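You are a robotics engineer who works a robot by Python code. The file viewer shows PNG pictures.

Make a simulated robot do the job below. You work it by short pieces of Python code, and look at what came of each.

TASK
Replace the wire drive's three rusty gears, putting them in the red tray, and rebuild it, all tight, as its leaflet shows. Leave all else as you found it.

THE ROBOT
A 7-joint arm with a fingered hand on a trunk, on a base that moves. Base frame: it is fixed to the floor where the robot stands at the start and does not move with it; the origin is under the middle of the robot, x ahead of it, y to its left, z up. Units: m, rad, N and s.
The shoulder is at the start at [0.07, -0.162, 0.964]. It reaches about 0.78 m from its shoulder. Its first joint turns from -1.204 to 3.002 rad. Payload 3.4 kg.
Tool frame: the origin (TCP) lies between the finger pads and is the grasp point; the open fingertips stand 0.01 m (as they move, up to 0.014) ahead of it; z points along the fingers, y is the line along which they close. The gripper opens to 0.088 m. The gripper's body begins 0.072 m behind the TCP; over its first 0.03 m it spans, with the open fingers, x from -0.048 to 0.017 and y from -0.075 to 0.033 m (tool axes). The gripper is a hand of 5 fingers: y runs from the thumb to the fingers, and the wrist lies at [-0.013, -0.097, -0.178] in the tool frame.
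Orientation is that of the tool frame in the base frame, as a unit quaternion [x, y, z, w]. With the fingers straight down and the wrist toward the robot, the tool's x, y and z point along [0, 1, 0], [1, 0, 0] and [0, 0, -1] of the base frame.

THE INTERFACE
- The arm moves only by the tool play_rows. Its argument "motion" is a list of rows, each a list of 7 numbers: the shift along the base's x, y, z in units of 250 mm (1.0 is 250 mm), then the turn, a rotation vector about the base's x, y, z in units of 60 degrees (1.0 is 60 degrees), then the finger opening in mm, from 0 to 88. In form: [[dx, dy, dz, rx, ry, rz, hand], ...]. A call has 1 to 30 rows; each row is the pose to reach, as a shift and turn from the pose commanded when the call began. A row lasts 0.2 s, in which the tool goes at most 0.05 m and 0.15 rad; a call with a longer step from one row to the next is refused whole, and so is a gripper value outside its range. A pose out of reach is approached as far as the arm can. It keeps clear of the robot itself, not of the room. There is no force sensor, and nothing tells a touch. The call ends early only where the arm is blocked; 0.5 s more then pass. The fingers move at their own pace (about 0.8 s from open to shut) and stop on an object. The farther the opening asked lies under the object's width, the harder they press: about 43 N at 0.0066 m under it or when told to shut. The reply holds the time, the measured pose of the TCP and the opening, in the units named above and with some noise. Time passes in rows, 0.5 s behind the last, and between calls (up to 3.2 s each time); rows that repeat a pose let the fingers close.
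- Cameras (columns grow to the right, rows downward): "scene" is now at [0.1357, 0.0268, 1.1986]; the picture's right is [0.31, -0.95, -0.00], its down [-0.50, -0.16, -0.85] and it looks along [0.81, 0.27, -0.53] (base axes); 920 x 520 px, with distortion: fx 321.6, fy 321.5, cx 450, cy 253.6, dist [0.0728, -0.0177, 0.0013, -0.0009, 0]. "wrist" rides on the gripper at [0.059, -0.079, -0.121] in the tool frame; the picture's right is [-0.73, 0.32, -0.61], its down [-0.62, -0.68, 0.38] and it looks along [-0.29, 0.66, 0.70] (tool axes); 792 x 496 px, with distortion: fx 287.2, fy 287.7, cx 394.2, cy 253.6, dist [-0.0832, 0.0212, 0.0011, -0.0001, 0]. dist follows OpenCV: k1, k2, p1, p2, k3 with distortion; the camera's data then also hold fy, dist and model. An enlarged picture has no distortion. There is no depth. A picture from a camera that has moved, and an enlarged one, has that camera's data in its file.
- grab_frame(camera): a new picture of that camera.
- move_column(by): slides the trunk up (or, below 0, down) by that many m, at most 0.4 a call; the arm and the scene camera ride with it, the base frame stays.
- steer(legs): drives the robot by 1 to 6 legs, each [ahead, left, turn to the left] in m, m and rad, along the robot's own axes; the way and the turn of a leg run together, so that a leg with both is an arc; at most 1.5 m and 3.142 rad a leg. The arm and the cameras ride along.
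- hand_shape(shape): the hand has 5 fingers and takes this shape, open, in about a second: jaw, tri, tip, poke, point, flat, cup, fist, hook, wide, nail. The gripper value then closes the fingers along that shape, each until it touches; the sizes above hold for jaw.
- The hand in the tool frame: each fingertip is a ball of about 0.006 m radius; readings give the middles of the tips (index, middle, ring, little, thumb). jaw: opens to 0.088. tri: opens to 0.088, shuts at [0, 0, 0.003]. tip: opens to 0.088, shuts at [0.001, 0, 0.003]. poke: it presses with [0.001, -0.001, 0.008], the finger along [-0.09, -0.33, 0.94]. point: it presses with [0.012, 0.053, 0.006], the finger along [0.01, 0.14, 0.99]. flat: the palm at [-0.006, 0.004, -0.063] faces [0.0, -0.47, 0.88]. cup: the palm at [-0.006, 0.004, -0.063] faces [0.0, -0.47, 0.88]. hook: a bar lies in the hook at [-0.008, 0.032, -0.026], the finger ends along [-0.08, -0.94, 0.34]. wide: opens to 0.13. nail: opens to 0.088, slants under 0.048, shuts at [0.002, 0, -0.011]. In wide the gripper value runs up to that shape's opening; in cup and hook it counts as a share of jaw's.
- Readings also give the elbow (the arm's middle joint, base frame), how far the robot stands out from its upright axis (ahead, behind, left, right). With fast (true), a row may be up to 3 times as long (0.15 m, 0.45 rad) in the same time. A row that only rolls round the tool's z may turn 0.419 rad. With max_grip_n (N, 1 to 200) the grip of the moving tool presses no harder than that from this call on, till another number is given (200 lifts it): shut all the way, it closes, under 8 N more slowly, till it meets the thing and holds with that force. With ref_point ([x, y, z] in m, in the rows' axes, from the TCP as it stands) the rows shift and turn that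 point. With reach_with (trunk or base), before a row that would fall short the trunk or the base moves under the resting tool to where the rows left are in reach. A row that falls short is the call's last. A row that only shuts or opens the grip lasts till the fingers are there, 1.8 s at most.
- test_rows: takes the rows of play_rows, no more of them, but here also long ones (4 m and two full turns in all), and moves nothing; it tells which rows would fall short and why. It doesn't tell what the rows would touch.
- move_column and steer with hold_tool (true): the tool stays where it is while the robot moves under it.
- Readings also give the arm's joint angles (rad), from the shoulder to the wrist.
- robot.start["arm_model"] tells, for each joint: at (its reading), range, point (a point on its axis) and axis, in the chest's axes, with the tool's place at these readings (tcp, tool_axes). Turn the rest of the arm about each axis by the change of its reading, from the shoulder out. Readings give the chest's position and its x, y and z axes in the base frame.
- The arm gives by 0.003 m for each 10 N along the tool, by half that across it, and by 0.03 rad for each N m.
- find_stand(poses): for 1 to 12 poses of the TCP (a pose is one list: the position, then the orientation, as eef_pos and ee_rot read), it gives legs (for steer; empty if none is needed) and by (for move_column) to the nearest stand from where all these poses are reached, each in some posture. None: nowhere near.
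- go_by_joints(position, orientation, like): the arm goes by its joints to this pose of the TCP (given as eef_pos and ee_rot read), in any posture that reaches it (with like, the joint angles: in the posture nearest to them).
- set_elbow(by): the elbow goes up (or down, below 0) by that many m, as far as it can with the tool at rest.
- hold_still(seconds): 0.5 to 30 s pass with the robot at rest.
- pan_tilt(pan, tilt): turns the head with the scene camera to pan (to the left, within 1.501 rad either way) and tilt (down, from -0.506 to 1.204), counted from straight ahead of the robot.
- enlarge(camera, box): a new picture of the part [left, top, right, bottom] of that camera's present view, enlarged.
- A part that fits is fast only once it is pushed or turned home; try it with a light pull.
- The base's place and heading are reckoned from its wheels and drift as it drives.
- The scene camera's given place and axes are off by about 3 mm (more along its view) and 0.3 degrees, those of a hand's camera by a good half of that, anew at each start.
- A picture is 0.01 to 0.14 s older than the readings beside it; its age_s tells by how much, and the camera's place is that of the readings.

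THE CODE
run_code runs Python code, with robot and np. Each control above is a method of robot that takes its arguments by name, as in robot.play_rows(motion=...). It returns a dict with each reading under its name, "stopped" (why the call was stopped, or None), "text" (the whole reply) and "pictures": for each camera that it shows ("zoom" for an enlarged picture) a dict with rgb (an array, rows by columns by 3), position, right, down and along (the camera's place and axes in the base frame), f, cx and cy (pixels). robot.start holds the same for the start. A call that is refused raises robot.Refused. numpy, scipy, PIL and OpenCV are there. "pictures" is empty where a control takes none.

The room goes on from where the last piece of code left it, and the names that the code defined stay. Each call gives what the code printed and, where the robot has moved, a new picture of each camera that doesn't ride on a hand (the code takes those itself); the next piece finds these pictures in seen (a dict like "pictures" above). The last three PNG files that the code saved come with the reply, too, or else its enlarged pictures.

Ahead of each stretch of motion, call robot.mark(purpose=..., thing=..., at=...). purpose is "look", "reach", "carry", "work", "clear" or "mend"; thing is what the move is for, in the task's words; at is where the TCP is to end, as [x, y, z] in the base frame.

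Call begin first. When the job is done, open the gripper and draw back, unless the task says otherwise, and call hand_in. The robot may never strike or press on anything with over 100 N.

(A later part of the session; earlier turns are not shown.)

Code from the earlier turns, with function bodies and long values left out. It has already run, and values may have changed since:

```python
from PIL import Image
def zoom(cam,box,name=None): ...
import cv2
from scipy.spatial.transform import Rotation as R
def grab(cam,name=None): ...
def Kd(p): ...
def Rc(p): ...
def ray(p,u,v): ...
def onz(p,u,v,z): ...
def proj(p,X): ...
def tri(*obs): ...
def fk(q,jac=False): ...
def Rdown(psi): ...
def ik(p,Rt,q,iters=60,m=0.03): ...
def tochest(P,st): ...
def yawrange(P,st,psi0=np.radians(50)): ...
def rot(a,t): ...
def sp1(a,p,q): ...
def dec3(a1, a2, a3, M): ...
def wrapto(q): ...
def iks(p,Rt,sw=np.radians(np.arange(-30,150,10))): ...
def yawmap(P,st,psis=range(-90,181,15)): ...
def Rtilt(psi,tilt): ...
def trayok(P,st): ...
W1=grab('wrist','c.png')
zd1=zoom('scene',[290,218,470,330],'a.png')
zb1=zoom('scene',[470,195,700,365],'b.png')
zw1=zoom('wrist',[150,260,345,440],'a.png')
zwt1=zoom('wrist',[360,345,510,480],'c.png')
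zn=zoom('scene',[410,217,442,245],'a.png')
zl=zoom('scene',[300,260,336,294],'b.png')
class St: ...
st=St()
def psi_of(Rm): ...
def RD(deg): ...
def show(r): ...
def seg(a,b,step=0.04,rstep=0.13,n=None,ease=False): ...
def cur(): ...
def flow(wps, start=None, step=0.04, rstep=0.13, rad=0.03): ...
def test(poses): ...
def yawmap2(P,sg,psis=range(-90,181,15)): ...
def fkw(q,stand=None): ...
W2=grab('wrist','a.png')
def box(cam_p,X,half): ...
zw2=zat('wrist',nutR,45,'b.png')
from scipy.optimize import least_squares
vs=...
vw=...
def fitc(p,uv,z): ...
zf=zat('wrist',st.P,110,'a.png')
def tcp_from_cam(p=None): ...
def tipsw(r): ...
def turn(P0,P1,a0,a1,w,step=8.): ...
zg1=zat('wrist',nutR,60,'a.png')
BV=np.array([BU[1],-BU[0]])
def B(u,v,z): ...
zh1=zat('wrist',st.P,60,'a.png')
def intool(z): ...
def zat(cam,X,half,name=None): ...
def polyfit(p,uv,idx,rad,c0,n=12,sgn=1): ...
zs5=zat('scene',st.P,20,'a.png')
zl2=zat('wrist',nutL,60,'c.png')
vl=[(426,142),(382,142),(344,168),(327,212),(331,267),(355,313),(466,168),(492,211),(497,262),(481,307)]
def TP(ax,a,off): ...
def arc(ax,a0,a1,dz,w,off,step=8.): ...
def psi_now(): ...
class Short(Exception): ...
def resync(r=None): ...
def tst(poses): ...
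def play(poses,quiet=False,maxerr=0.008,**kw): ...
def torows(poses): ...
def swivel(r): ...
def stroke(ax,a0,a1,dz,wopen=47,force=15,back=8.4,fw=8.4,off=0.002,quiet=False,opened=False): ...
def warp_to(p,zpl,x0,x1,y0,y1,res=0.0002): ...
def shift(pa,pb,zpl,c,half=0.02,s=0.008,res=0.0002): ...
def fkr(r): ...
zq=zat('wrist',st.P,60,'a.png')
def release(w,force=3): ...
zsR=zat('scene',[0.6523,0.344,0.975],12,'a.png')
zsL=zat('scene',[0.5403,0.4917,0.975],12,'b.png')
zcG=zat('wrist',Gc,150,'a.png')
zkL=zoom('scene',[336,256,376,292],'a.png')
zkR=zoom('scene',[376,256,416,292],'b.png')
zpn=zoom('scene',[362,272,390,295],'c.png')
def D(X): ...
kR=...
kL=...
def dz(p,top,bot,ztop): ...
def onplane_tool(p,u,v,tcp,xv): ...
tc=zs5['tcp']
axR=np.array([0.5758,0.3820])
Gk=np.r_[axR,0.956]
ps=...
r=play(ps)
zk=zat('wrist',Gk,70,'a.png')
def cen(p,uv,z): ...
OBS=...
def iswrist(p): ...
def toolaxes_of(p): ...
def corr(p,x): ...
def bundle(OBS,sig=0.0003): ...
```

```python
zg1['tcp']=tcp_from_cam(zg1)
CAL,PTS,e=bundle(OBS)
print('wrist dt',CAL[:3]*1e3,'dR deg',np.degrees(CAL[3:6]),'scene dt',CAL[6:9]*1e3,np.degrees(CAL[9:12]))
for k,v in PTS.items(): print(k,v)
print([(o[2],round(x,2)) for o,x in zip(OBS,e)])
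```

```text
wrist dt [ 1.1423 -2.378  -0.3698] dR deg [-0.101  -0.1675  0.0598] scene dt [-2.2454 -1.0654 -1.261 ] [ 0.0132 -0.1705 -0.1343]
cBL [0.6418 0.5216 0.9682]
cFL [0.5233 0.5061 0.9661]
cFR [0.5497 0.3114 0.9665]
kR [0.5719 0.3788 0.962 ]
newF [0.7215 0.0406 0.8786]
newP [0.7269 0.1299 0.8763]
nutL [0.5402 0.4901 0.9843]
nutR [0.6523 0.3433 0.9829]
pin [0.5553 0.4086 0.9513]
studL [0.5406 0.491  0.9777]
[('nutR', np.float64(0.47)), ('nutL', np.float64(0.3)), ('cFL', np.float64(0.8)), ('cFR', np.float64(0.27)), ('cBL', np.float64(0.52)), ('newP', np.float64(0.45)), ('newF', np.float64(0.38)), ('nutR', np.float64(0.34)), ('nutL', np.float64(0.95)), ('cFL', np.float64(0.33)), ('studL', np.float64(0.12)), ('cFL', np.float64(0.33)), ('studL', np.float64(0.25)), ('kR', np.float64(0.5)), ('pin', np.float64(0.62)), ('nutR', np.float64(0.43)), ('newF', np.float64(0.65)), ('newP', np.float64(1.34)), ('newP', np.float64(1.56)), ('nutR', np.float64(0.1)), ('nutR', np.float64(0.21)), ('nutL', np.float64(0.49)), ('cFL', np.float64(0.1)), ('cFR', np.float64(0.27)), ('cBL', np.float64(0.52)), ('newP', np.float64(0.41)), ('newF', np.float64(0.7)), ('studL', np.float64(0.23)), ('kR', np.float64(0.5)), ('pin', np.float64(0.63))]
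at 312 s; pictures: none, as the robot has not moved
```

```python
def cal(p):
    if iswrist(p) and 'tcp' not in p: p['tcp']=tcp_from_cam(p)
    return corr(p,CAL)
for z in (0.956,0.957,0.958):
    print(z,onz(cal(zk),410,252,z),fitc(cal(zkR),kR,z)[0],fitc(cal(zkL),kL,z)[0])
print('pin',onz(cal(zk),249,112,0.9415),onz(cal(zpn),429,183,0.9415))
print('stud',onz(cal(zsR),449,238,0.978),onz(cal(zsL),444,234,0.978))
print('nut in hand',polyfit(intool(cal(zh1)),[(448,168),(405,146),(360,156),(330,193),(323,253),(342,313),(498,268)],[0,1,2,3,4,5,-2],0.015,[0,0,-0.004],sgn=-1).x[:3]*1e3)
```

```text
0.956 [0.5756 0.379  0.956 ] [0.5759 0.3809 0.0143] [0.567  0.4469 0.0142]
0.957 [0.5749 0.379  0.957 ] [0.5753 0.3806 0.0143] [0.5665 0.4465 0.0142]
0.958 [0.5742 0.3789 0.958 ] [0.5748 0.3803 0.0142] [0.5659 0.446  0.0142]
pin [0.5599 0.4111 0.9415] [0.5611 0.4123 0.9415]
stud [0.6517 0.3433 0.978 ] [0.5404 0.4906 0.978 ]
nut in hand [ 0.88   -5.6328 -5.0854]
at 312 s; pictures: none, as the robot has not moved
```

```python
def circ(c,r,n=48,nrm=None):
    a=np.linspace(0,2*np.pi,n+1)
    if nrm is None: return np.array(c)+r*np.c_[np.cos(a),np.sin(a),0*a]
    nrm=np.array(nrm)/np.linalg.norm(nrm);e1=np.cross(nrm,[0.3,0.5,0.81]);e1/=np.linalg.norm(e1);e2=np.cross(nrm,e1)
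    return np.array(c)+r*(np.outer(np.cos(a),e1)+np.outer(np.sin(a),e2))
def bright(I,g=0.6): return (255*(I/255.)**g).astype(np.uint8)
def draw(I,p,curves,col):
    for c in curves:
        uv=np.atleast_2d(proj(p,c));cv2.polylines(I,[np.round(uv*16).astype(np.int32)],False,col,1,cv2.LINE_AA,4)
    return I
z=zat('wrist',st.P,62);I=bright(z['rgb'])
tp=np.array(st.last['fingertips'])[[0,1,4]];print(tp)
for p,col in ((intool(z),(255,0,0)),(intool(cal(z)),(0,255,0))):
    draw(I,p,[circ(t,0.006,nrm=t-p['position']) for t in tp],col)
Image.fromarray(I).resize((1188,747),Image.LANCZOS).save('a.png')
```

```text
[[ 0.0067  0.0242  0.0044]
 [-0.0083  0.0254  0.0031]
 [-0.0009 -0.0253  0.0034]]
at 312 s; pictures: a.png
```

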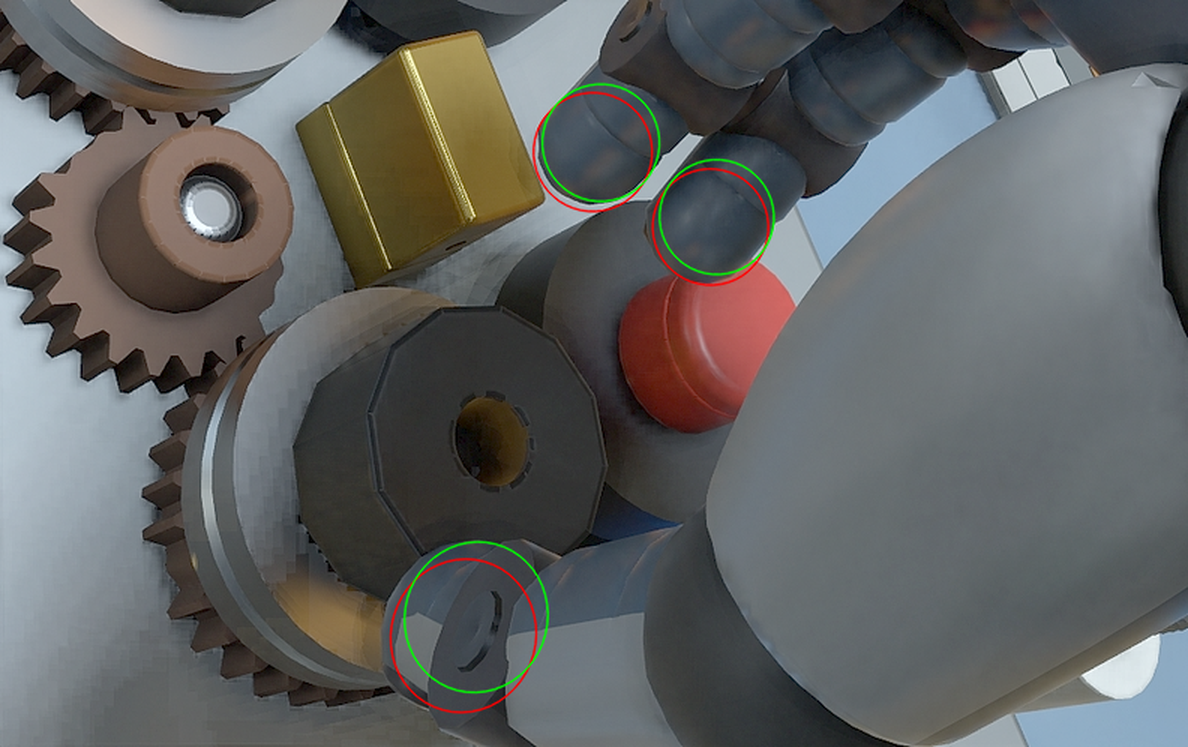

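```python
axR=np.array([0.5753,0.3808]);axL=np.array([0.5665,0.4468]);axP=np.array([0.5610,0.4124])
Gk=np.r_[axR,0.9555];Pg=TP(Gk,45,0.0012)
play(seg(cur(),(Pg,RD(45),38),step=0.008),quiet=True)
robot.mark(purpose='work',thing='right black knob',at=list(Gk))
r=play([(Pg,RD(45),0)],max_grip_n=20);print(r['fingertips'])
za=zat('wrist',Gk,70,'a.png')
r=play(arc(Gk,45,160,0.0005,0,0.0012));print(r['fingertips'],swivel(r))
zb=zat('wrist',Gk,70,'b.png')
z=zoom('scene',[366,246,426,296],'c.png')
```

```text
t 314.9 pos [0.5756 0.3826 0.9578] err mm [-0.5  1.   2.3] rot err deg [ 0.15  0.06 -0.18] psi 44.8 w 0.0212 stopped None
   q [1.653, 0.515, -1.967, 2.32, 0.696, -1.244, 1.655] chest [0.206, 0.2235, 1.2077]
[[0.007, 0.0123, 0.0019], [-0.0066, 0.0143, 0.0033], [-0.0205, -0.0058, -0.0481], [-0.0303, -0.0069, -0.0539], [0.0008, -0.018, 0.0027]]
t 319.3 pos [0.5732 0.3811 0.9577] err mm [-1.  -0.1  1.7] rot err deg [-0.12 -0.23 -0.36] psi 159.6 w 0.0173 stopped None
   q [1.583, 0.466, -1.843, 1.655, 2.222, -1.14, -1.433] chest [0.2055, 0.2223, 1.2091]
[[0.008, 0.0121, 0.0021], [-0.008, 0.0131, 0.0028], [-0.0219, -0.0044, -0.0552], [-0.0307, -0.0047, -0.0584], [0.0008, -0.018, 0.0027]] 101.81423653039657
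at 319 s; pictures: scene, a.png, b.png, c.png
```

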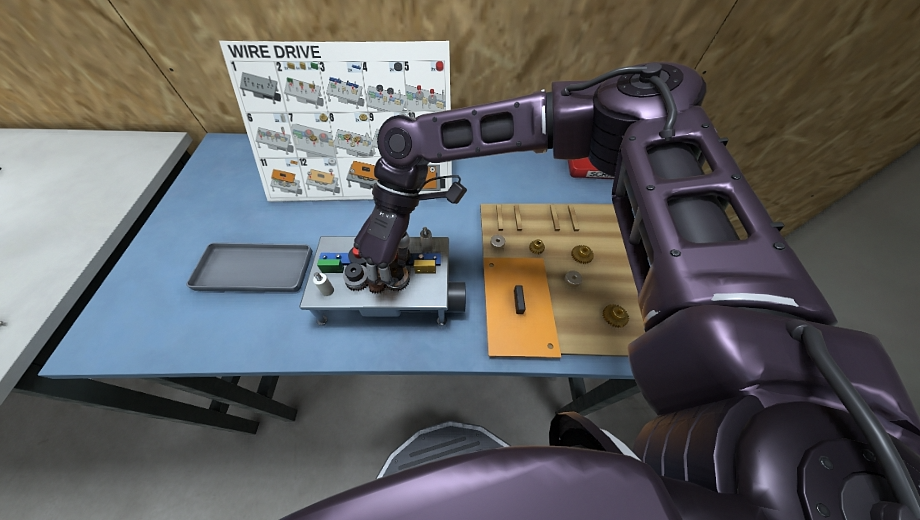

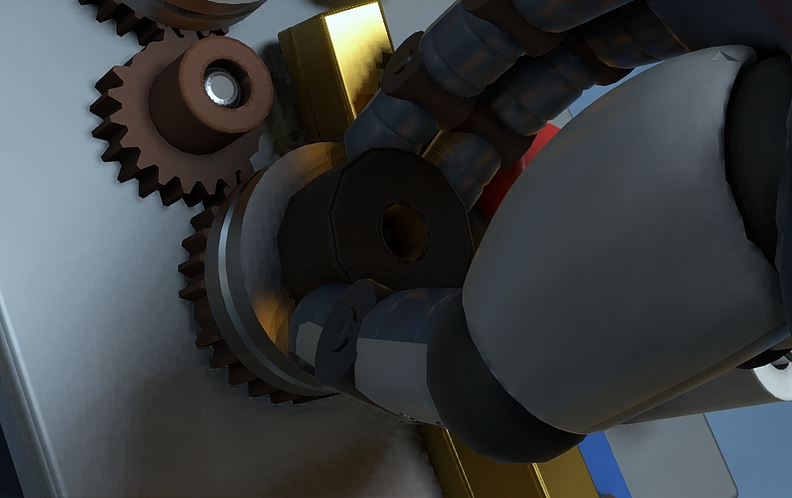

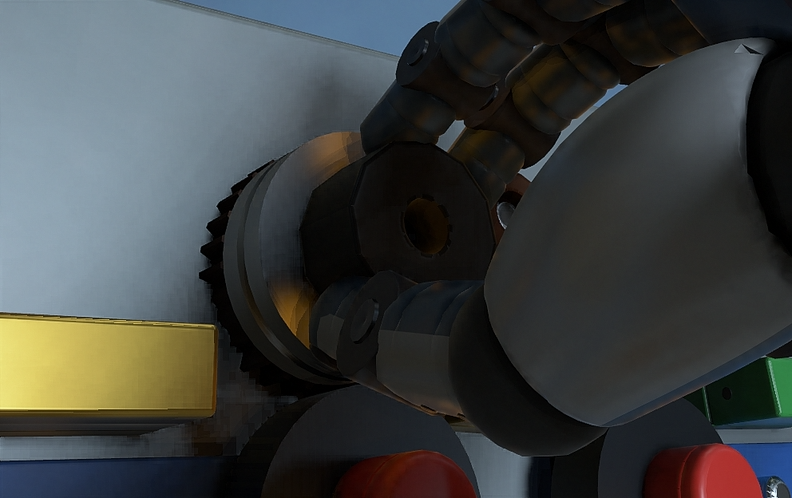

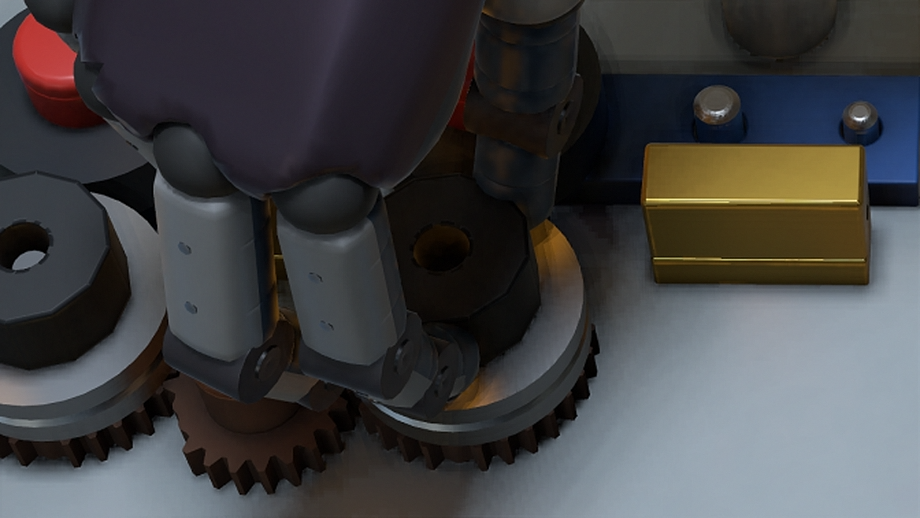

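```python
def krise(ax,name,half=22):
    z=zat('scene',np.r_[ax,0.952],half);I=bright(z['rgb'],0.55);p=cal(z)
    Image.fromarray(I).save(name);return z
for k in range(1,4):
    r=stroke(Gk+[0,0,0.0004*k-0.0005],45,160,0.0008,wopen=38,force=12,off=0.0012)
zr=krise(axR,'a.png');print([np.round(proj(zr,[0.5758,0.3820,0.958+h]),1) for h in (0,0.002,0.004)], proj(zkR,[0.5758,0.3820,0.958]))
```

```text
t 328.3 pos [0.572  0.3822 0.9568] err mm [-2.2  1.   0.6] rot err deg [0.09 0.07 0.05] psi 160.0 w 0.0172 stopped None
   q [1.559, 0.463, -1.827, 1.642, 2.208, -1.147, -1.443] chest [0.2064, 0.2238, 1.213]
   grip [[0.0074, 0.0123], [-0.008, 0.0131], [-0.0003, -0.0202]] -> [[0.008, 0.0125], [-0.0077, 0.0118], [0.0011, -0.0199]] swivel 103 101
t 337.0 pos [0.5723 0.3813 0.9566] err mm [-1.9  0.1  0. ] rot err deg [ 0.19  0.13 -0.2 ] psi 159.8 w 0.0189 stopped None
   q [1.576, 0.464, -1.852, 1.646, 2.225, -1.129, -1.456] chest [0.2058, 0.2218, 1.2133]
   grip [[0.0084, 0.013], [-0.0068, 0.0135], [0.001, -0.0202]] -> [[0.0086, 0.0121], [-0.0079, 0.013], [0.0002, -0.0188]] swivel 102 102
t 346.0 pos [0.5713 0.3832 0.9566] err mm [-2.9  2.  -0.4] rot err deg [ 0.   0.  -0.2] psi 159.8 w 0.0181 stopped None
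   q [1.555, 0.463, -1.836, 1.641, 2.206, -1.136, -1.445] chest [0.2053, 0.2236, 1.2172]
   grip [[0.0075, 0.0129], [-0.0067, 0.0136], [0.0001, -0.0209]] -> [[0.0079, 0.0136], [-0.0086, 0.0126], [-0.0002, -0.0186]] swivel 103 101
[array([445.5, 233.1]), array([443.5, 225.8]), array([441.4, 218.6])] [428.0919 183.2462]
at 346 s; pictures: scene, a.png
```

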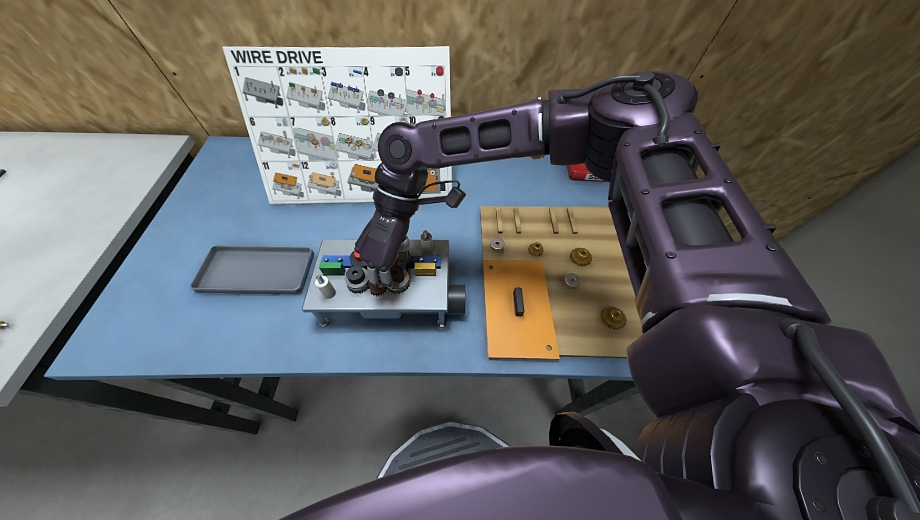

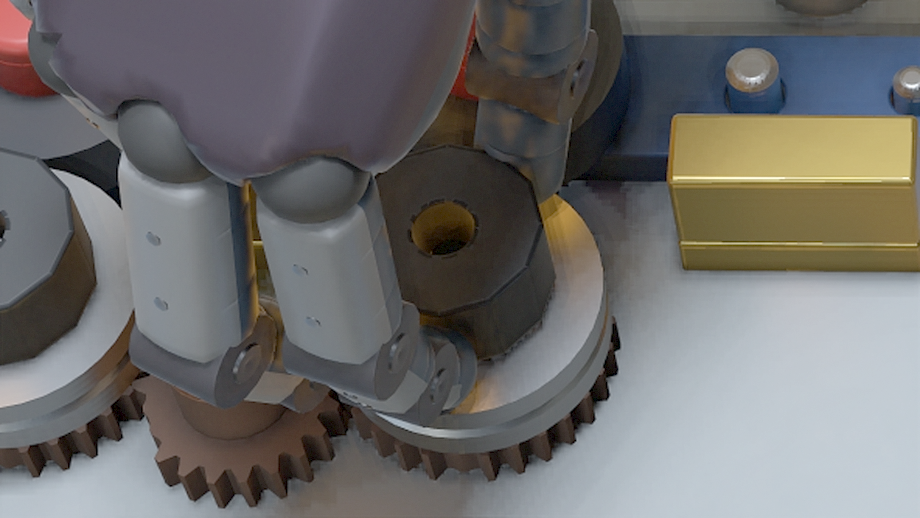

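```python
def rise(ax,ztop,ref=None,half=0.0065):
    # height of the bore's rim, by matching a ring of edge strength along the axis
    z=zat('scene',np.r_[ax,ztop-0.004],20);I=cv2.GaussianBlur(bright(z['rgb'],0.55).astype(np.float32),(0,0),1.2)
    gx=cv2.Sobel(I,-1,1,0);gy=cv2.Sobel(I,-1,0,1);best=[]
    for h in np.arange(-0.001,0.0125,0.0002):
        sc=[]
        for dx in (-0.0004,0,0.0004):
            c=np.r_[ax,ztop+h]+dx*np.r_[BV,0];uv=proj(z,circ(c,0.0043,60));n=uv-proj(z,c);n/=np.linalg.norm(n,axis=1)[:,None]
            u=uv[:,0].astype(np.float32)[None];v=uv[:,1].astype(np.float32)[None]
            g=cv2.remap(gx,u,v,cv2.INTER_LINEAR)[0]*n[:,:1]+cv2.remap(gy,u,v,cv2.INTER_LINEAR)[0]*n[:,1:]
            sc.append(np.mean(np.minimum(np.linalg.norm(g,axis=1),60)))
        best.append((max(sc),h))
    s,h=max(best);I2=bright(z['rgb'],0.55);draw(I2,z,[circ(np.r_[ax,ztop+h],0.0043)],(0,255,0))
    return h,s,I2
sR=np.array([0.5758,0.3820]);sL=np.array([0.5669,0.4481])
h,s,I=rise(sR,0.958);print(h,s)
nk=4
while nk<11:
    r=stroke(Gk+[0,0,0.0004*nk-0.0003],45,160,0.0012,wopen=38,force=12,off=0.0012);nk+=1
    h,s,I=rise(sR,0.958);print('  rise',nk,round(h*1e3,1),round(float(s)),'expected',round(nk*0.39,1))
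    if abs(h*1e3-nk*0.39)>0.9: break
Image.fromarray(I).save('a.png')
```

```text
0.0011999999999999997 54.40040544688739
t 354.6 pos [0.573  0.3812 0.9573] err mm [-1.2 -0.  -0.7] rot err deg [ 0.16 -0.03 -0.2 ] psi 159.8 w 0.0181 stopped None
   q [1.559, 0.461, -1.845, 1.639, 2.21, -1.133, -1.45] chest [0.2053, 0.2225, 1.2184]
   grip [[0.0072, 0.0134], [-0.0074, 0.0151], [-0.0002, -0.0186]] -> [[0.0077, 0.0127], [-0.0061, 0.0136], [0.0011, -0.0179]] swivel 103 102
  rise 5 1.6 55 expected 2.0
t 363.4 pos [0.5733 0.3831 0.9583] err mm [-0.9  1.9 -0.1] rot err deg [0.28 0.2  0.21] psi 160.2 w 0.0176 stopped None
   q [1.564, 0.463, -1.84, 1.639, 2.22, -1.14, -1.457] chest [0.2054, 0.2239, 1.2156]
   grip [[0.0066, 0.0132], [-0.0082, 0.0137], [-0.001, -0.0189]] -> [[0.0073, 0.0147], [-0.0067, 0.0125], [0.0, -0.0192]] swivel 102 101
  rise 6 2.0 57 expected 2.3
t 372.3 pos [0.573  0.3803 0.9579] err mm [-1.2 -0.9 -0.9] rot err deg [ 0.28  0.2  -0.36] psi 159.6 w 0.0177 stopped None
   q [1.555, 0.469, -1.833, 1.646, 2.208, -1.136, -1.445] chest [0.2061, 0.223, 1.2168]
   grip [[0.0078, 0.0119], [-0.0069, 0.0133], [0.0002, -0.0201]] -> [[0.0074, 0.0119], [-0.0084, 0.0144], [-0.0004, -0.019]] swivel 102 101
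  rise 7 2.4 56 expected 2.7
t 381.3 pos [0.5736 0.3825 0.9584] err mm [-0.6  1.3 -0.8] rot err deg [ 0.41  0.01 -0.52] psi 159.5 w 0.0187 stopped None
   q [1.541, 0.469, -1.815, 1.646, 2.187, -1.143, -1.435] chest [0.2058, 0.2229, 1.2201]
   grip [[0.0074, 0.0136], [-0.0065, 0.0141], [0.0, -0.0208]] -> [[0.0091, 0.0139], [-0.007, 0.0133], [0.0, -0.0196]] swivel 102 100
  rise 8 2.8 54 expected 3.1
t 390.4 pos [0.5729 0.381  0.9596] err mm [-1.3 -0.2  0. ] rot err deg [ 0.12  0.23 -0.52] psi 159.5 w 0.0174 stopped None
   q [1.585, 0.459, -1.864, 1.644, 2.236, -1.122, -1.456] chest [0.2054, 0.2236, 1.2157]
   grip [[0.0066, 0.0127], [-0.0069, 0.0138], [0.0, -0.0196]] -> [[0.0062, 0.013], [-0.0069, 0.0138], [0.001, -0.0178]] swivel 101 103
  rise 9 3.4 56 expected 3.5
t 399.9 pos [0.572  0.3832 0.9618] err mm [-2.2  2.   1.8] rot err deg [0.22 0.29 0.05] psi 160.1 w 0.02 stopped None
   q [1.583, 0.463, -1.847, 1.646, 2.236, -1.14, -1.454] chest [0.2041, 0.2225, 1.2119]
   grip [[0.0083, 0.0126], [-0.0081, 0.0126], [0.0002, -0.0203]] -> [[0.0072, 0.0126], [-0.0081, 0.0126], [0.0003, -0.02]] swivel 101 102
  rise 10 6.2 58 expected 3.9
at 400 s; pictures: scene, a.png
```

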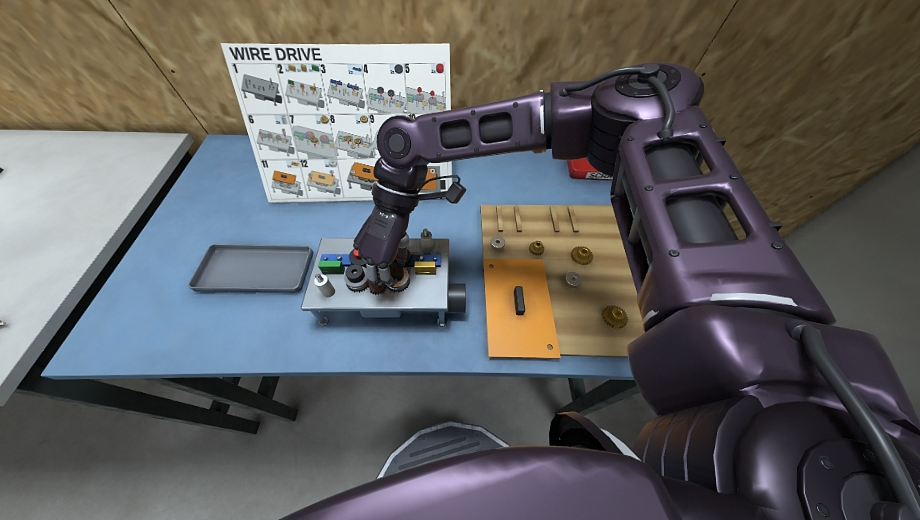

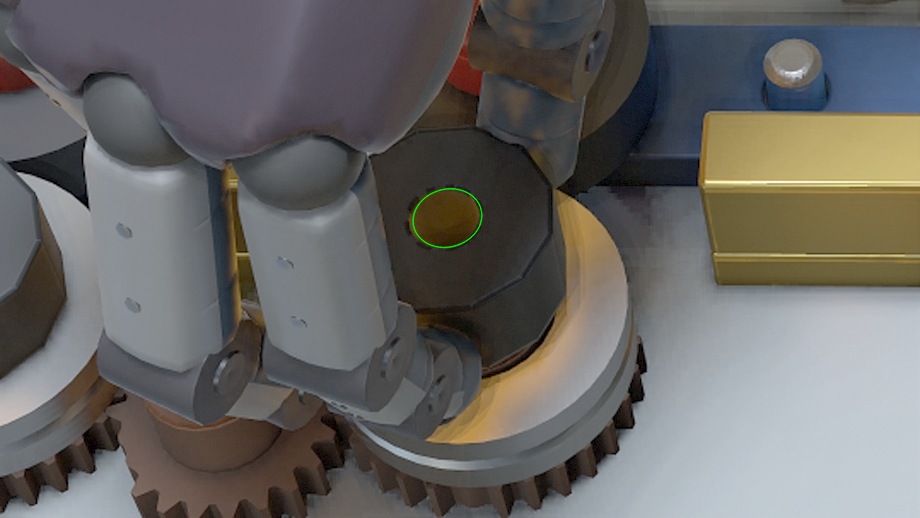

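```python
pK1=B(0.082,0.16,0.8708)
robot.mark(purpose='carry',thing='right black knob',at=list(pK1))
ps=seg(cur(),(st.P+[0,0,0.016],RD(160),0),step=0.008)
ps+=flow([(st.P+[0,0,0.045],RD(155),0),(np.r_[pK1[:2]+[0,0.06],1.0],RD(100),0),(pK1+[0,0,0.02],RD(90),0)],start=ps[-1],step=0.04,rad=0.07)
ps+=seg(ps[-1],(pK1,RD(90),0),step=0.007)
r=play(ps);print(r['fingertips'],swivel(r))
za=zat('wrist',st.P,60,'a.png')
robot.mark(purpose='clear',thing='right black knob',at=list(pK1+[0,0,0.05]))
r=release(40)
zK1=zat('wrist',st.P,60,'b.png')
zaR=zoom('scene',[376,256,416,292],'c.png')
```

```text
t 404.5 pos [0.6014 0.0663 0.8698] err mm [ 0.1  2.2 -1. ] rot err deg [-0.23 -0.11  0.  ] psi 90.0 w 0.0184 stopped None
   q [1.557, 1.628, -2.19, 2.039, 1.958, -0.604, -1.18] chest [0.2046, 0.2225, 1.2119]
[[0.0079, 0.0123, 0.0029], [-0.0074, 0.0114, 0.0027], [-0.021, -0.0037, -0.0555], [-0.0305, -0.0041, -0.0595], [-0.0004, -0.019, 0.0015]] 114.49331752034546
at 406 s; pictures: scene, a.png, b.png, c.png
```

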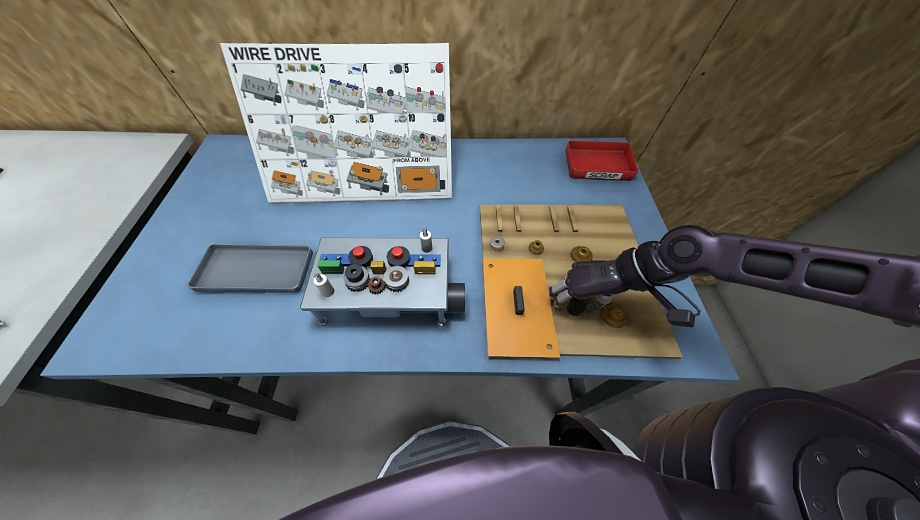

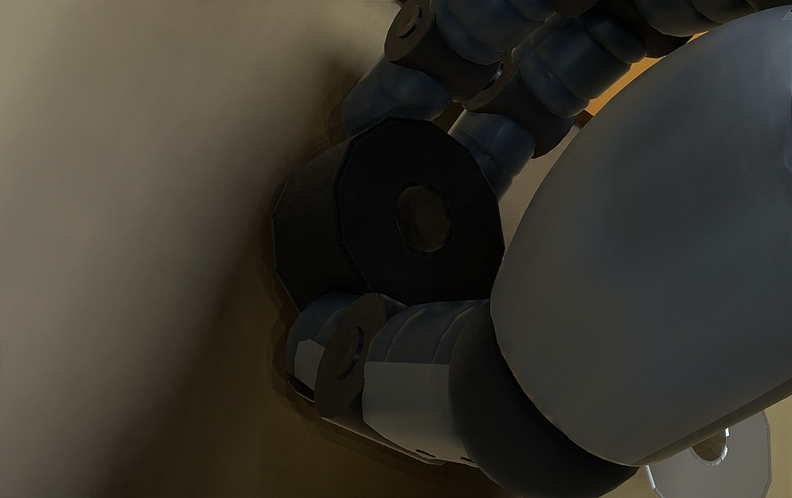

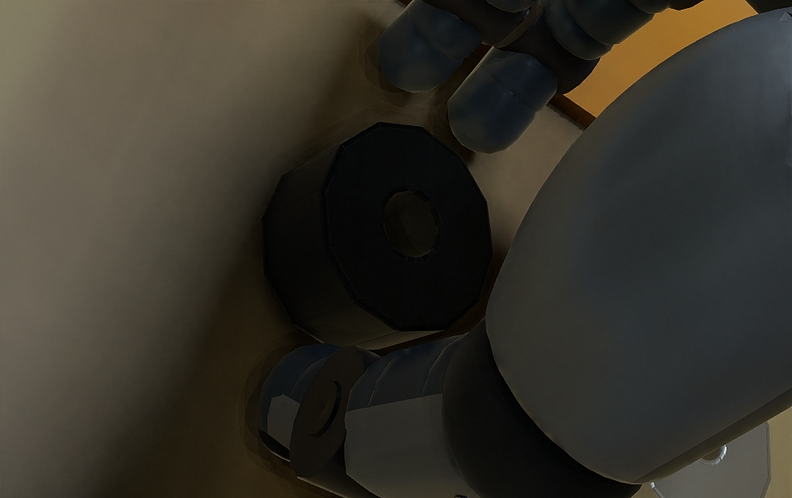

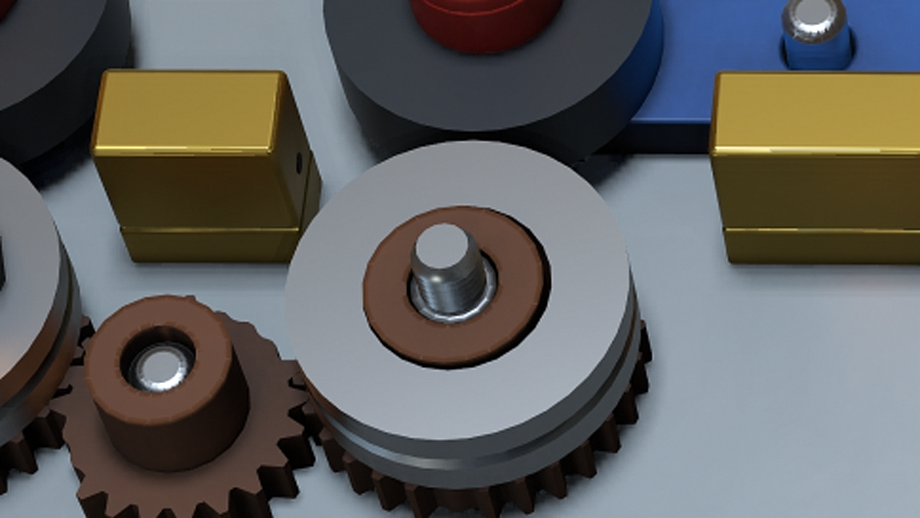

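```python
GkL=np.r_[axL,0.9555]
robot.mark(purpose='reach',thing='left black knob',at=list(GkL))
ps=flow([(st.P+[0,0,0.07],RD(90),38),(np.array([0.585,0.20,1.005]),RD(80),38),(GkL+[0,0,0.05],RD(48),38),(TP(GkL,45,0.0012)+[0,0,0.02],RD(45),38)],step=0.04,rad=0.05)
r=play(ps);print(swivel(r))
zkl=zat('wrist',GkL,70);I=bright(zkl['rgb']);draw(I,cal(zkl),[circ(np.r_[axL,0.957],0.0142),circ(np.r_[axL,0.957],0.0043)],(0,255,0));Image.fromarray(I).save('a.png')
```

```text
t 409.6 pos [0.5671 0.4494 0.9758] err mm [-0.2  1.8  0.3] rot err deg [-0.04 -0.11 -0.18] psi 44.8 w 0.0387 stopped None
   q [1.71, 0.281, -1.944, 2.136, 0.817, -1.223, 1.7] chest [0.2067, 0.2238, 1.2139]
107.79593543826864
at 410 s; pictures: scene, a.png
```

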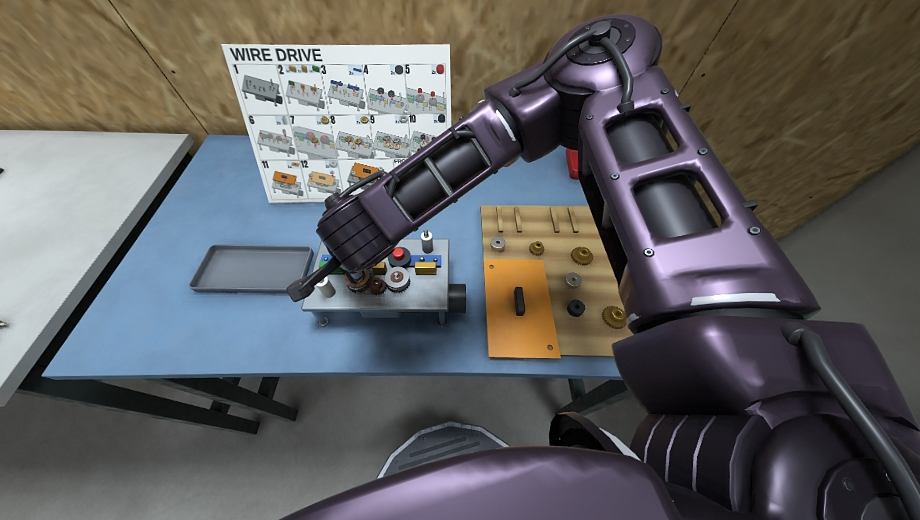

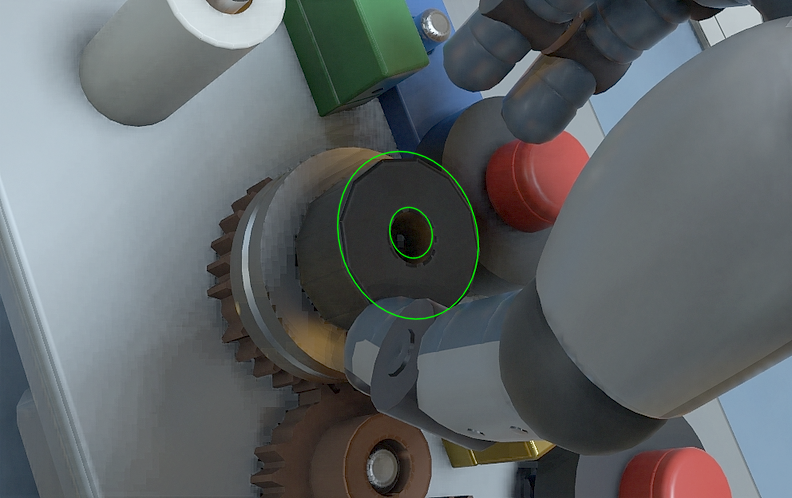

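```python
GkL=np.r_[axL+[0,-0.0004],0.9552];Pg=TP(GkL,45,0.0012)
play(seg(cur(),(Pg,RD(45),38),step=0.008),quiet=True)
robot.mark(purpose='work',thing='left black knob',at=list(GkL))
r=play([(Pg,RD(45),0)],max_grip_n=20);print(r['fingertips'])
r=play(arc(GkL,45,160,0.0005,0,0.0012));print(r['fingertips'],swivel(r))
nk=1;h,s,I=rise(sL,0.958);print(h,s);Image.fromarray(I).save('b.png')
while nk<11:
    r=stroke(GkL+[0,0,0.0004*nk],45,160,0.0012,wopen=38,force=12,off=0.0012);nk+=1
    h,s,I=rise(sL,0.958);print('  rise',nk,round(h*1e3,1),round(float(s)),'expected',round(nk*0.39,1))
    if abs(h*1e3-nk*0.39)>0.9: break
Image.fromarray(I).save('a.png')
```

```text
t 413.1 pos [0.5669 0.4497 0.9546] err mm [-0.4  2.5 -0.6] rot err deg [-0.04 -0.11 -0.13] psi 44.9 w 0.0171 stopped None
   q [1.658, 0.278, -1.97, 2.119, 0.752, -1.222, 1.71] chest [0.2069, 0.2242, 1.2139]
[[0.0077, 0.0113, 0.0034], [-0.0074, 0.012, 0.0025], [-0.0203, -0.0062, -0.0508], [-0.0291, -0.007, -0.056], [0.0012, -0.0195, 0.0024]]
t 416.5 pos [0.5627 0.4474 0.9565] err mm [-2.7  0.6  0.8] rot err deg [ 0.4   0.42 -0.2 ] psi 159.8 w 0.0165 stopped None
   q [1.534, 0.26, -1.801, 1.443, 2.232, -1.154, -1.428] chest [0.2056, 0.2222, 1.2133]
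[[0.0076, 0.0106, 0.0028], [-0.0056, 0.0116, 0.0027], [-0.0213, -0.004, -0.0553], [-0.0307, -0.0045, -0.0593], [0.002, -0.0192, 0.0023]] 99.77888322796309
-0.0002000000000000001 48.88170777696585
t 425.5 pos [0.5648 0.4494 0.956 ] err mm [-0.6  2.6 -0.8] rot err deg [ 0.28  0.2  -0.2 ] psi 159.8 w 0.0171 stopped None
   q [1.552, 0.255, -1.819, 1.442, 2.251, -1.148, -1.436] chest [0.2071, 0.2243, 1.2124]
   grip [[0.0085, 0.0127], [-0.0072, 0.0131], [-0.0001, -0.0189]] -> [[0.0065, 0.0137], [-0.0071, 0.0124], [0.0011, -0.0192]] swivel 106 101
  rise 2 0.4 49 expected 0.8
t 434.8 pos [0.5632 0.4471 0.9567] err mm [-2.2  0.3 -0.5] rot err deg [ 0.23 -0.12 -0.11] psi 159.9 w 0.0167 stopped None
   q [1.545, 0.26, -1.812, 1.449, 2.234, -1.147, -1.428] chest [0.2055, 0.2235, 1.2134]
   grip [[0.0081, 0.0107], [-0.0078, 0.013], [-0.0007, -0.0203]] -> [[0.0074, 0.0119], [-0.0069, 0.0134], [0.0015, -0.0183]] swivel 107 101
  rise 3 0.4 48 expected 1.2
t 443.6 pos [0.5639 0.4479 0.9577] err mm [-1.5  1.1  0.1] rot err deg [ 0.16 -0.03 -0.11] psi 159.9 w 0.0188 stopped None
   q [1.539, 0.257, -1.812, 1.442, 2.232, -1.152, -1.431] chest [0.2068, 0.224, 1.217]
   grip [[0.0071, 0.0135], [-0.0073, 0.0137], [-0.0002, -0.019]] -> [[0.0086, 0.0142], [-0.0067, 0.0136], [-0.0002, -0.019]] swivel 106 100
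  rise 4 1.0 52 expected 1.6
t 452.4 pos [0.5626 0.4458 0.9579] err mm [-2.8 -1.  -0.1] rot err deg [ 0.07 -0.09 -0.36] psi 159.6 w 0.0163 stopped None
   q [1.555, 0.255, -1.829, 1.445, 2.25, -1.141, -1.433] chest [0.205, 0.2225, 1.2155]
   grip [[0.0066, 0.0124], [-0.0064, 0.0154], [0.0002, -0.0178]] -> [[0.0074, 0.0132], [-0.0074, 0.0136], [0.0008, -0.0186]] swivel 107 102
  rise 5 1.4 49 expected 2.0
t 461.4 pos [0.5634 0.4487 0.9596] err mm [-2.   1.9  1.2] rot err deg [ 0.23 -0.12 -0.52] psi 159.5 w 0.0173 stopped None
   q [1.52, 0.257, -1.801, 1.438, 2.215, -1.148, -1.424] chest [0.2064, 0.2243, 1.2236]
   grip [[0.0071, 0.0139], [-0.0074, 0.0136], [-0.0002, -0.0191]] -> [[0.008, 0.0133], [-0.0074, 0.0127], [0.0009, -0.0192]] swivel 107 99
  rise 6 1.8 52 expected 2.3
t 470.8 pos [0.5626 0.4461 0.9582] err mm [-2.8 -0.7 -0.6] rot err deg [ 0.19  0.13 -0.11] psi 159.9 w 0.0168 stopped None
   q [1.527, 0.258, -1.822, 1.438, 2.232, -1.14, -1.443] chest [0.2051, 0.2227, 1.2252]
   grip [[0.0069, 0.0109], [-0.0076, 0.0124], [-0.0007, -0.0186]] -> [[0.0082, 0.0116], [-0.0077, 0.0139], [0.0001, -0.0189]] swivel 104 101
  rise 7 2.0 53 expected 2.7
t 479.9 pos [0.5638 0.4477 0.9594] err mm [-1.6  0.9  0.2] rot err deg [ 0.06  0.32 -0.36] psi 159.6 w 0.0156 stopped None
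   q [1.51, 0.258, -1.787, 1.436, 2.204, -1.159, -1.422] chest [0.2064, 0.2235, 1.224]
   grip [[0.0079, 0.0129], [-0.0066, 0.0134], [-0.0002, -0.0218]] -> [[0.0079, 0.0129], [-0.0084, 0.0123], [0.0, -0.0195]] swivel 105 99
  rise 8 2.6 53 expected 3.1
t 488.8 pos [0.5626 0.4458 0.9604] err mm [-2.8 -1.   0.8] rot err deg [-0.23  0.12 -0.04] psi 160.0 w 0.0173 stopped None
   q [1.51, 0.251, -1.806, 1.426, 2.213, -1.154, -1.436] chest [0.2064, 0.2221, 1.2289]
   grip [[0.0077, 0.0131], [-0.0076, 0.015], [-0.0004, -0.0189]] -> [[0.0081, 0.0122], [-0.0066, 0.0143], [-0.0004, -0.0189]] swivel 105 100
  rise 9 2.8 56 expected 3.5
t 498.1 pos [0.5667 0.4491 0.9609] err mm [1.3 2.3 0.9] rot err deg [ 0.1  -0.35 -0.2 ] psi 159.8 w 0.0196 stopped None
   q [1.527, 0.253, -1.813, 1.435, 2.22, -1.147, -1.433] chest [0.2063, 0.2241, 1.2251]
   grip [[0.008, 0.0145], [-0.007, 0.0147], [-0.0004, -0.0182]] -> [[0.008, 0.0145], [-0.0073, 0.0142], [0.0006, -0.0184]] swivel 105 100
  rise 10 4.8 55 expected 3.9
t 507.1 pos [0.5648 0.4471 0.9601] err mm [-0.6  0.3 -0.3] rot err deg [-0.07  0.09 -0.27] psi 159.7 w 0.0187 stopped None
   q [1.527, 0.255, -1.817, 1.433, 2.231, -1.147, -1.436] chest [0.2055, 0.2227, 1.2257]
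   grip [[0.0069, 0.0149], [-0.0068, 0.0164], [0.0002, -0.0202]] -> [[0.0081, 0.0138], [-0.0064, 0.0153], [0.0007, -0.0178]] swivel 105 100
  rise 11 4.0 55 expected 4.3
at 507 s; pictures: scene, b.png, a.png
```

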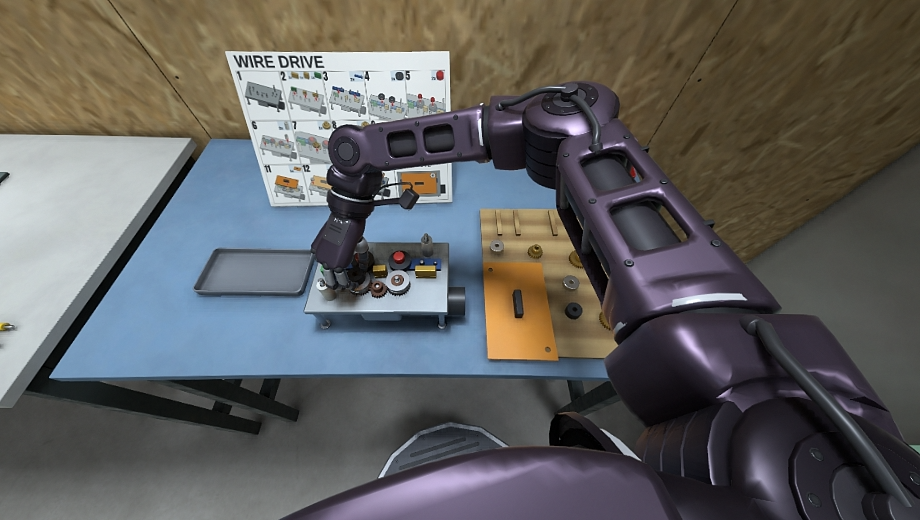

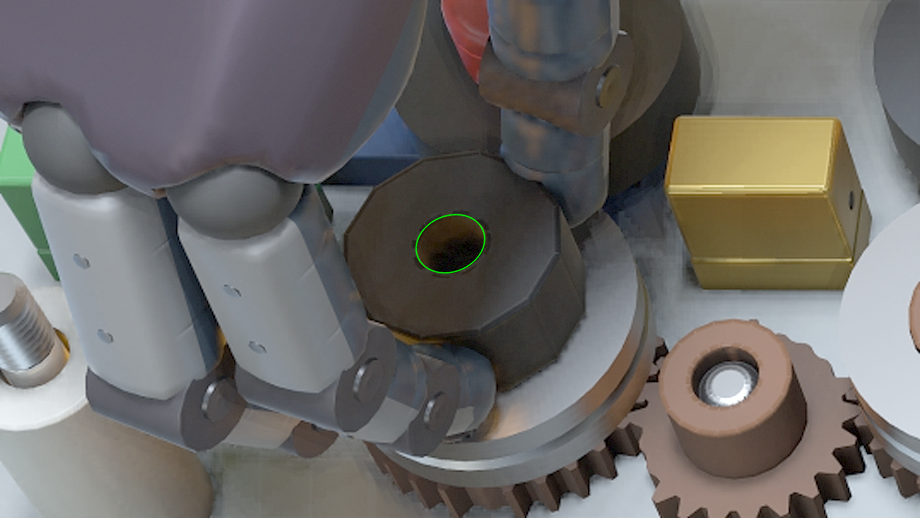

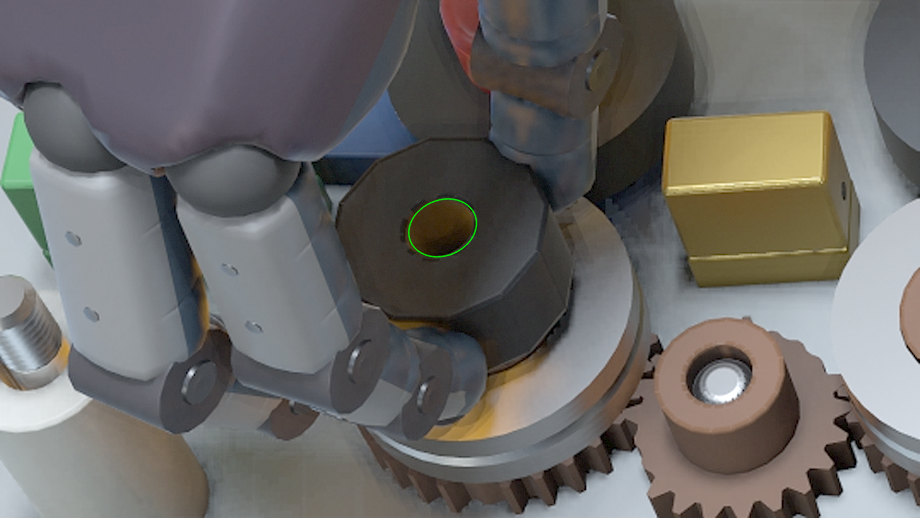

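```python
pK2=B(0.030,0.16,0.8705)
robot.mark(purpose='carry',thing='left black knob',at=list(pK2))
r=play(seg(cur(),(st.P+[0,0,0.016],RD(160),0),step=0.006));print(r['fingertips'])
z=zat('scene',np.r_[sL,0.962],22);Image.fromarray(bright(z['rgb'])).save('a.png')
assert r['width']>0.012 and abs(r['eef_pos'][2]-st.P[2])<0.0035
ps=flow([(st.P+[0,0,0.035],RD(155),0),(np.r_[pK2[:2]+[0.01,0.07],1.005],RD(100),0),(pK2+[0,0,0.02],RD(90),0)],step=0.04,rad=0.07)
ps+=seg(ps[-1],(pK2,RD(90),0),step=0.007)
print(tst(ps))
```

```text
t 508.0 pos [0.5649 0.4484 0.9761] err mm [-0.5  1.6 -0.3] rot err deg [-0.16  0.03 -0.27] psi 159.7 w 0.0201 stopped None
   q [1.55, 0.26, -1.794, 1.445, 2.234, -1.171, -1.41] chest [0.2054, 0.224, 1.2255]
[[0.0071, 0.0127, 0.0018], [-0.0092, 0.0145, 0.003], [-0.0213, -0.0044, -0.0545], [-0.031, -0.0043, -0.0594], [-0.0016, -0.018, 0.0018]]
(True, 'every row is in reach')
at 508 s; pictures: scene, a.png
```

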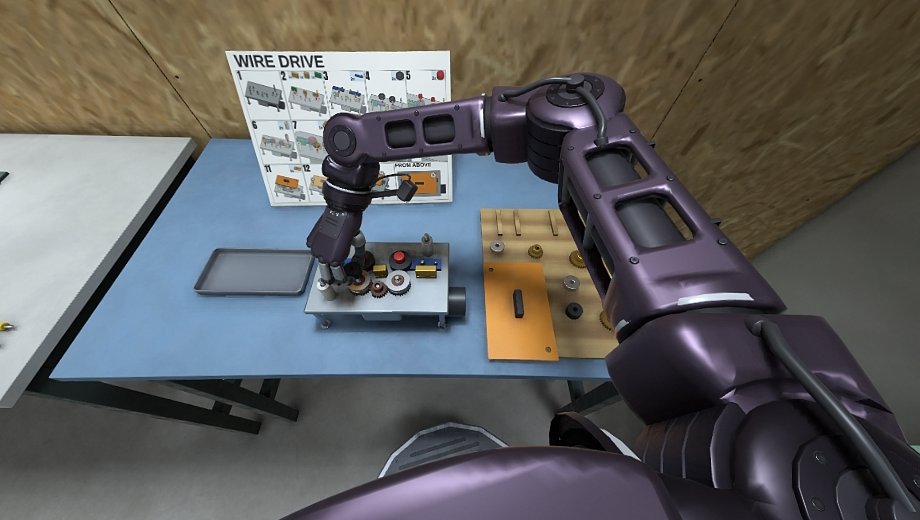

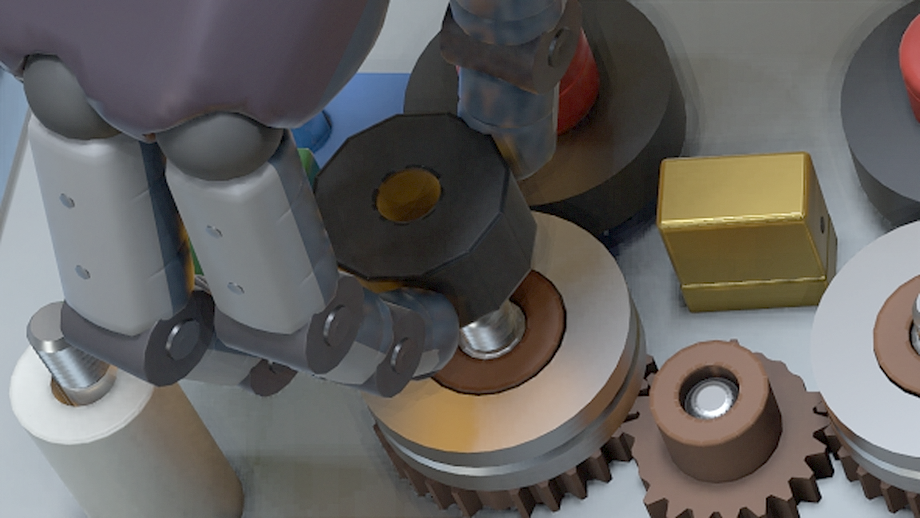

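```python
r=play(ps);print(r['fingertips'],swivel(r))
robot.mark(purpose='clear',thing='left black knob',at=list(pK2+[0,0,0.05]))
r=release(40)
zK2=zat('wrist',st.P,60);Image.fromarray(bright(zK2['rgb'])).save('a.png')
zO2=zoom('scene',[325,240,440,305],'b.png')
zst=zoom('scene',[485,198,595,268],'c.png')
```

```text
t 511.9 pos [0.5472 0.0602 0.8709] err mm [-2.6  3.5  0.4] rot err deg [-0.23  0.11  0.  ] psi 90.0 w 0.0179 stopped None
   q [1.494, 1.724, -2.258, 2.166, 1.82, -0.513, -1.148] chest [0.2042, 0.2218, 1.2269]
[[0.0065, 0.0123, 0.004], [-0.0071, 0.0156, 0.0027], [-0.0213, -0.0044, -0.0545], [-0.031, -0.0043, -0.0594], [0.0, -0.0185, 0.0028]] 119.64595267592007
at 514 s; pictures: scene, a.png, b.png, c.png
```

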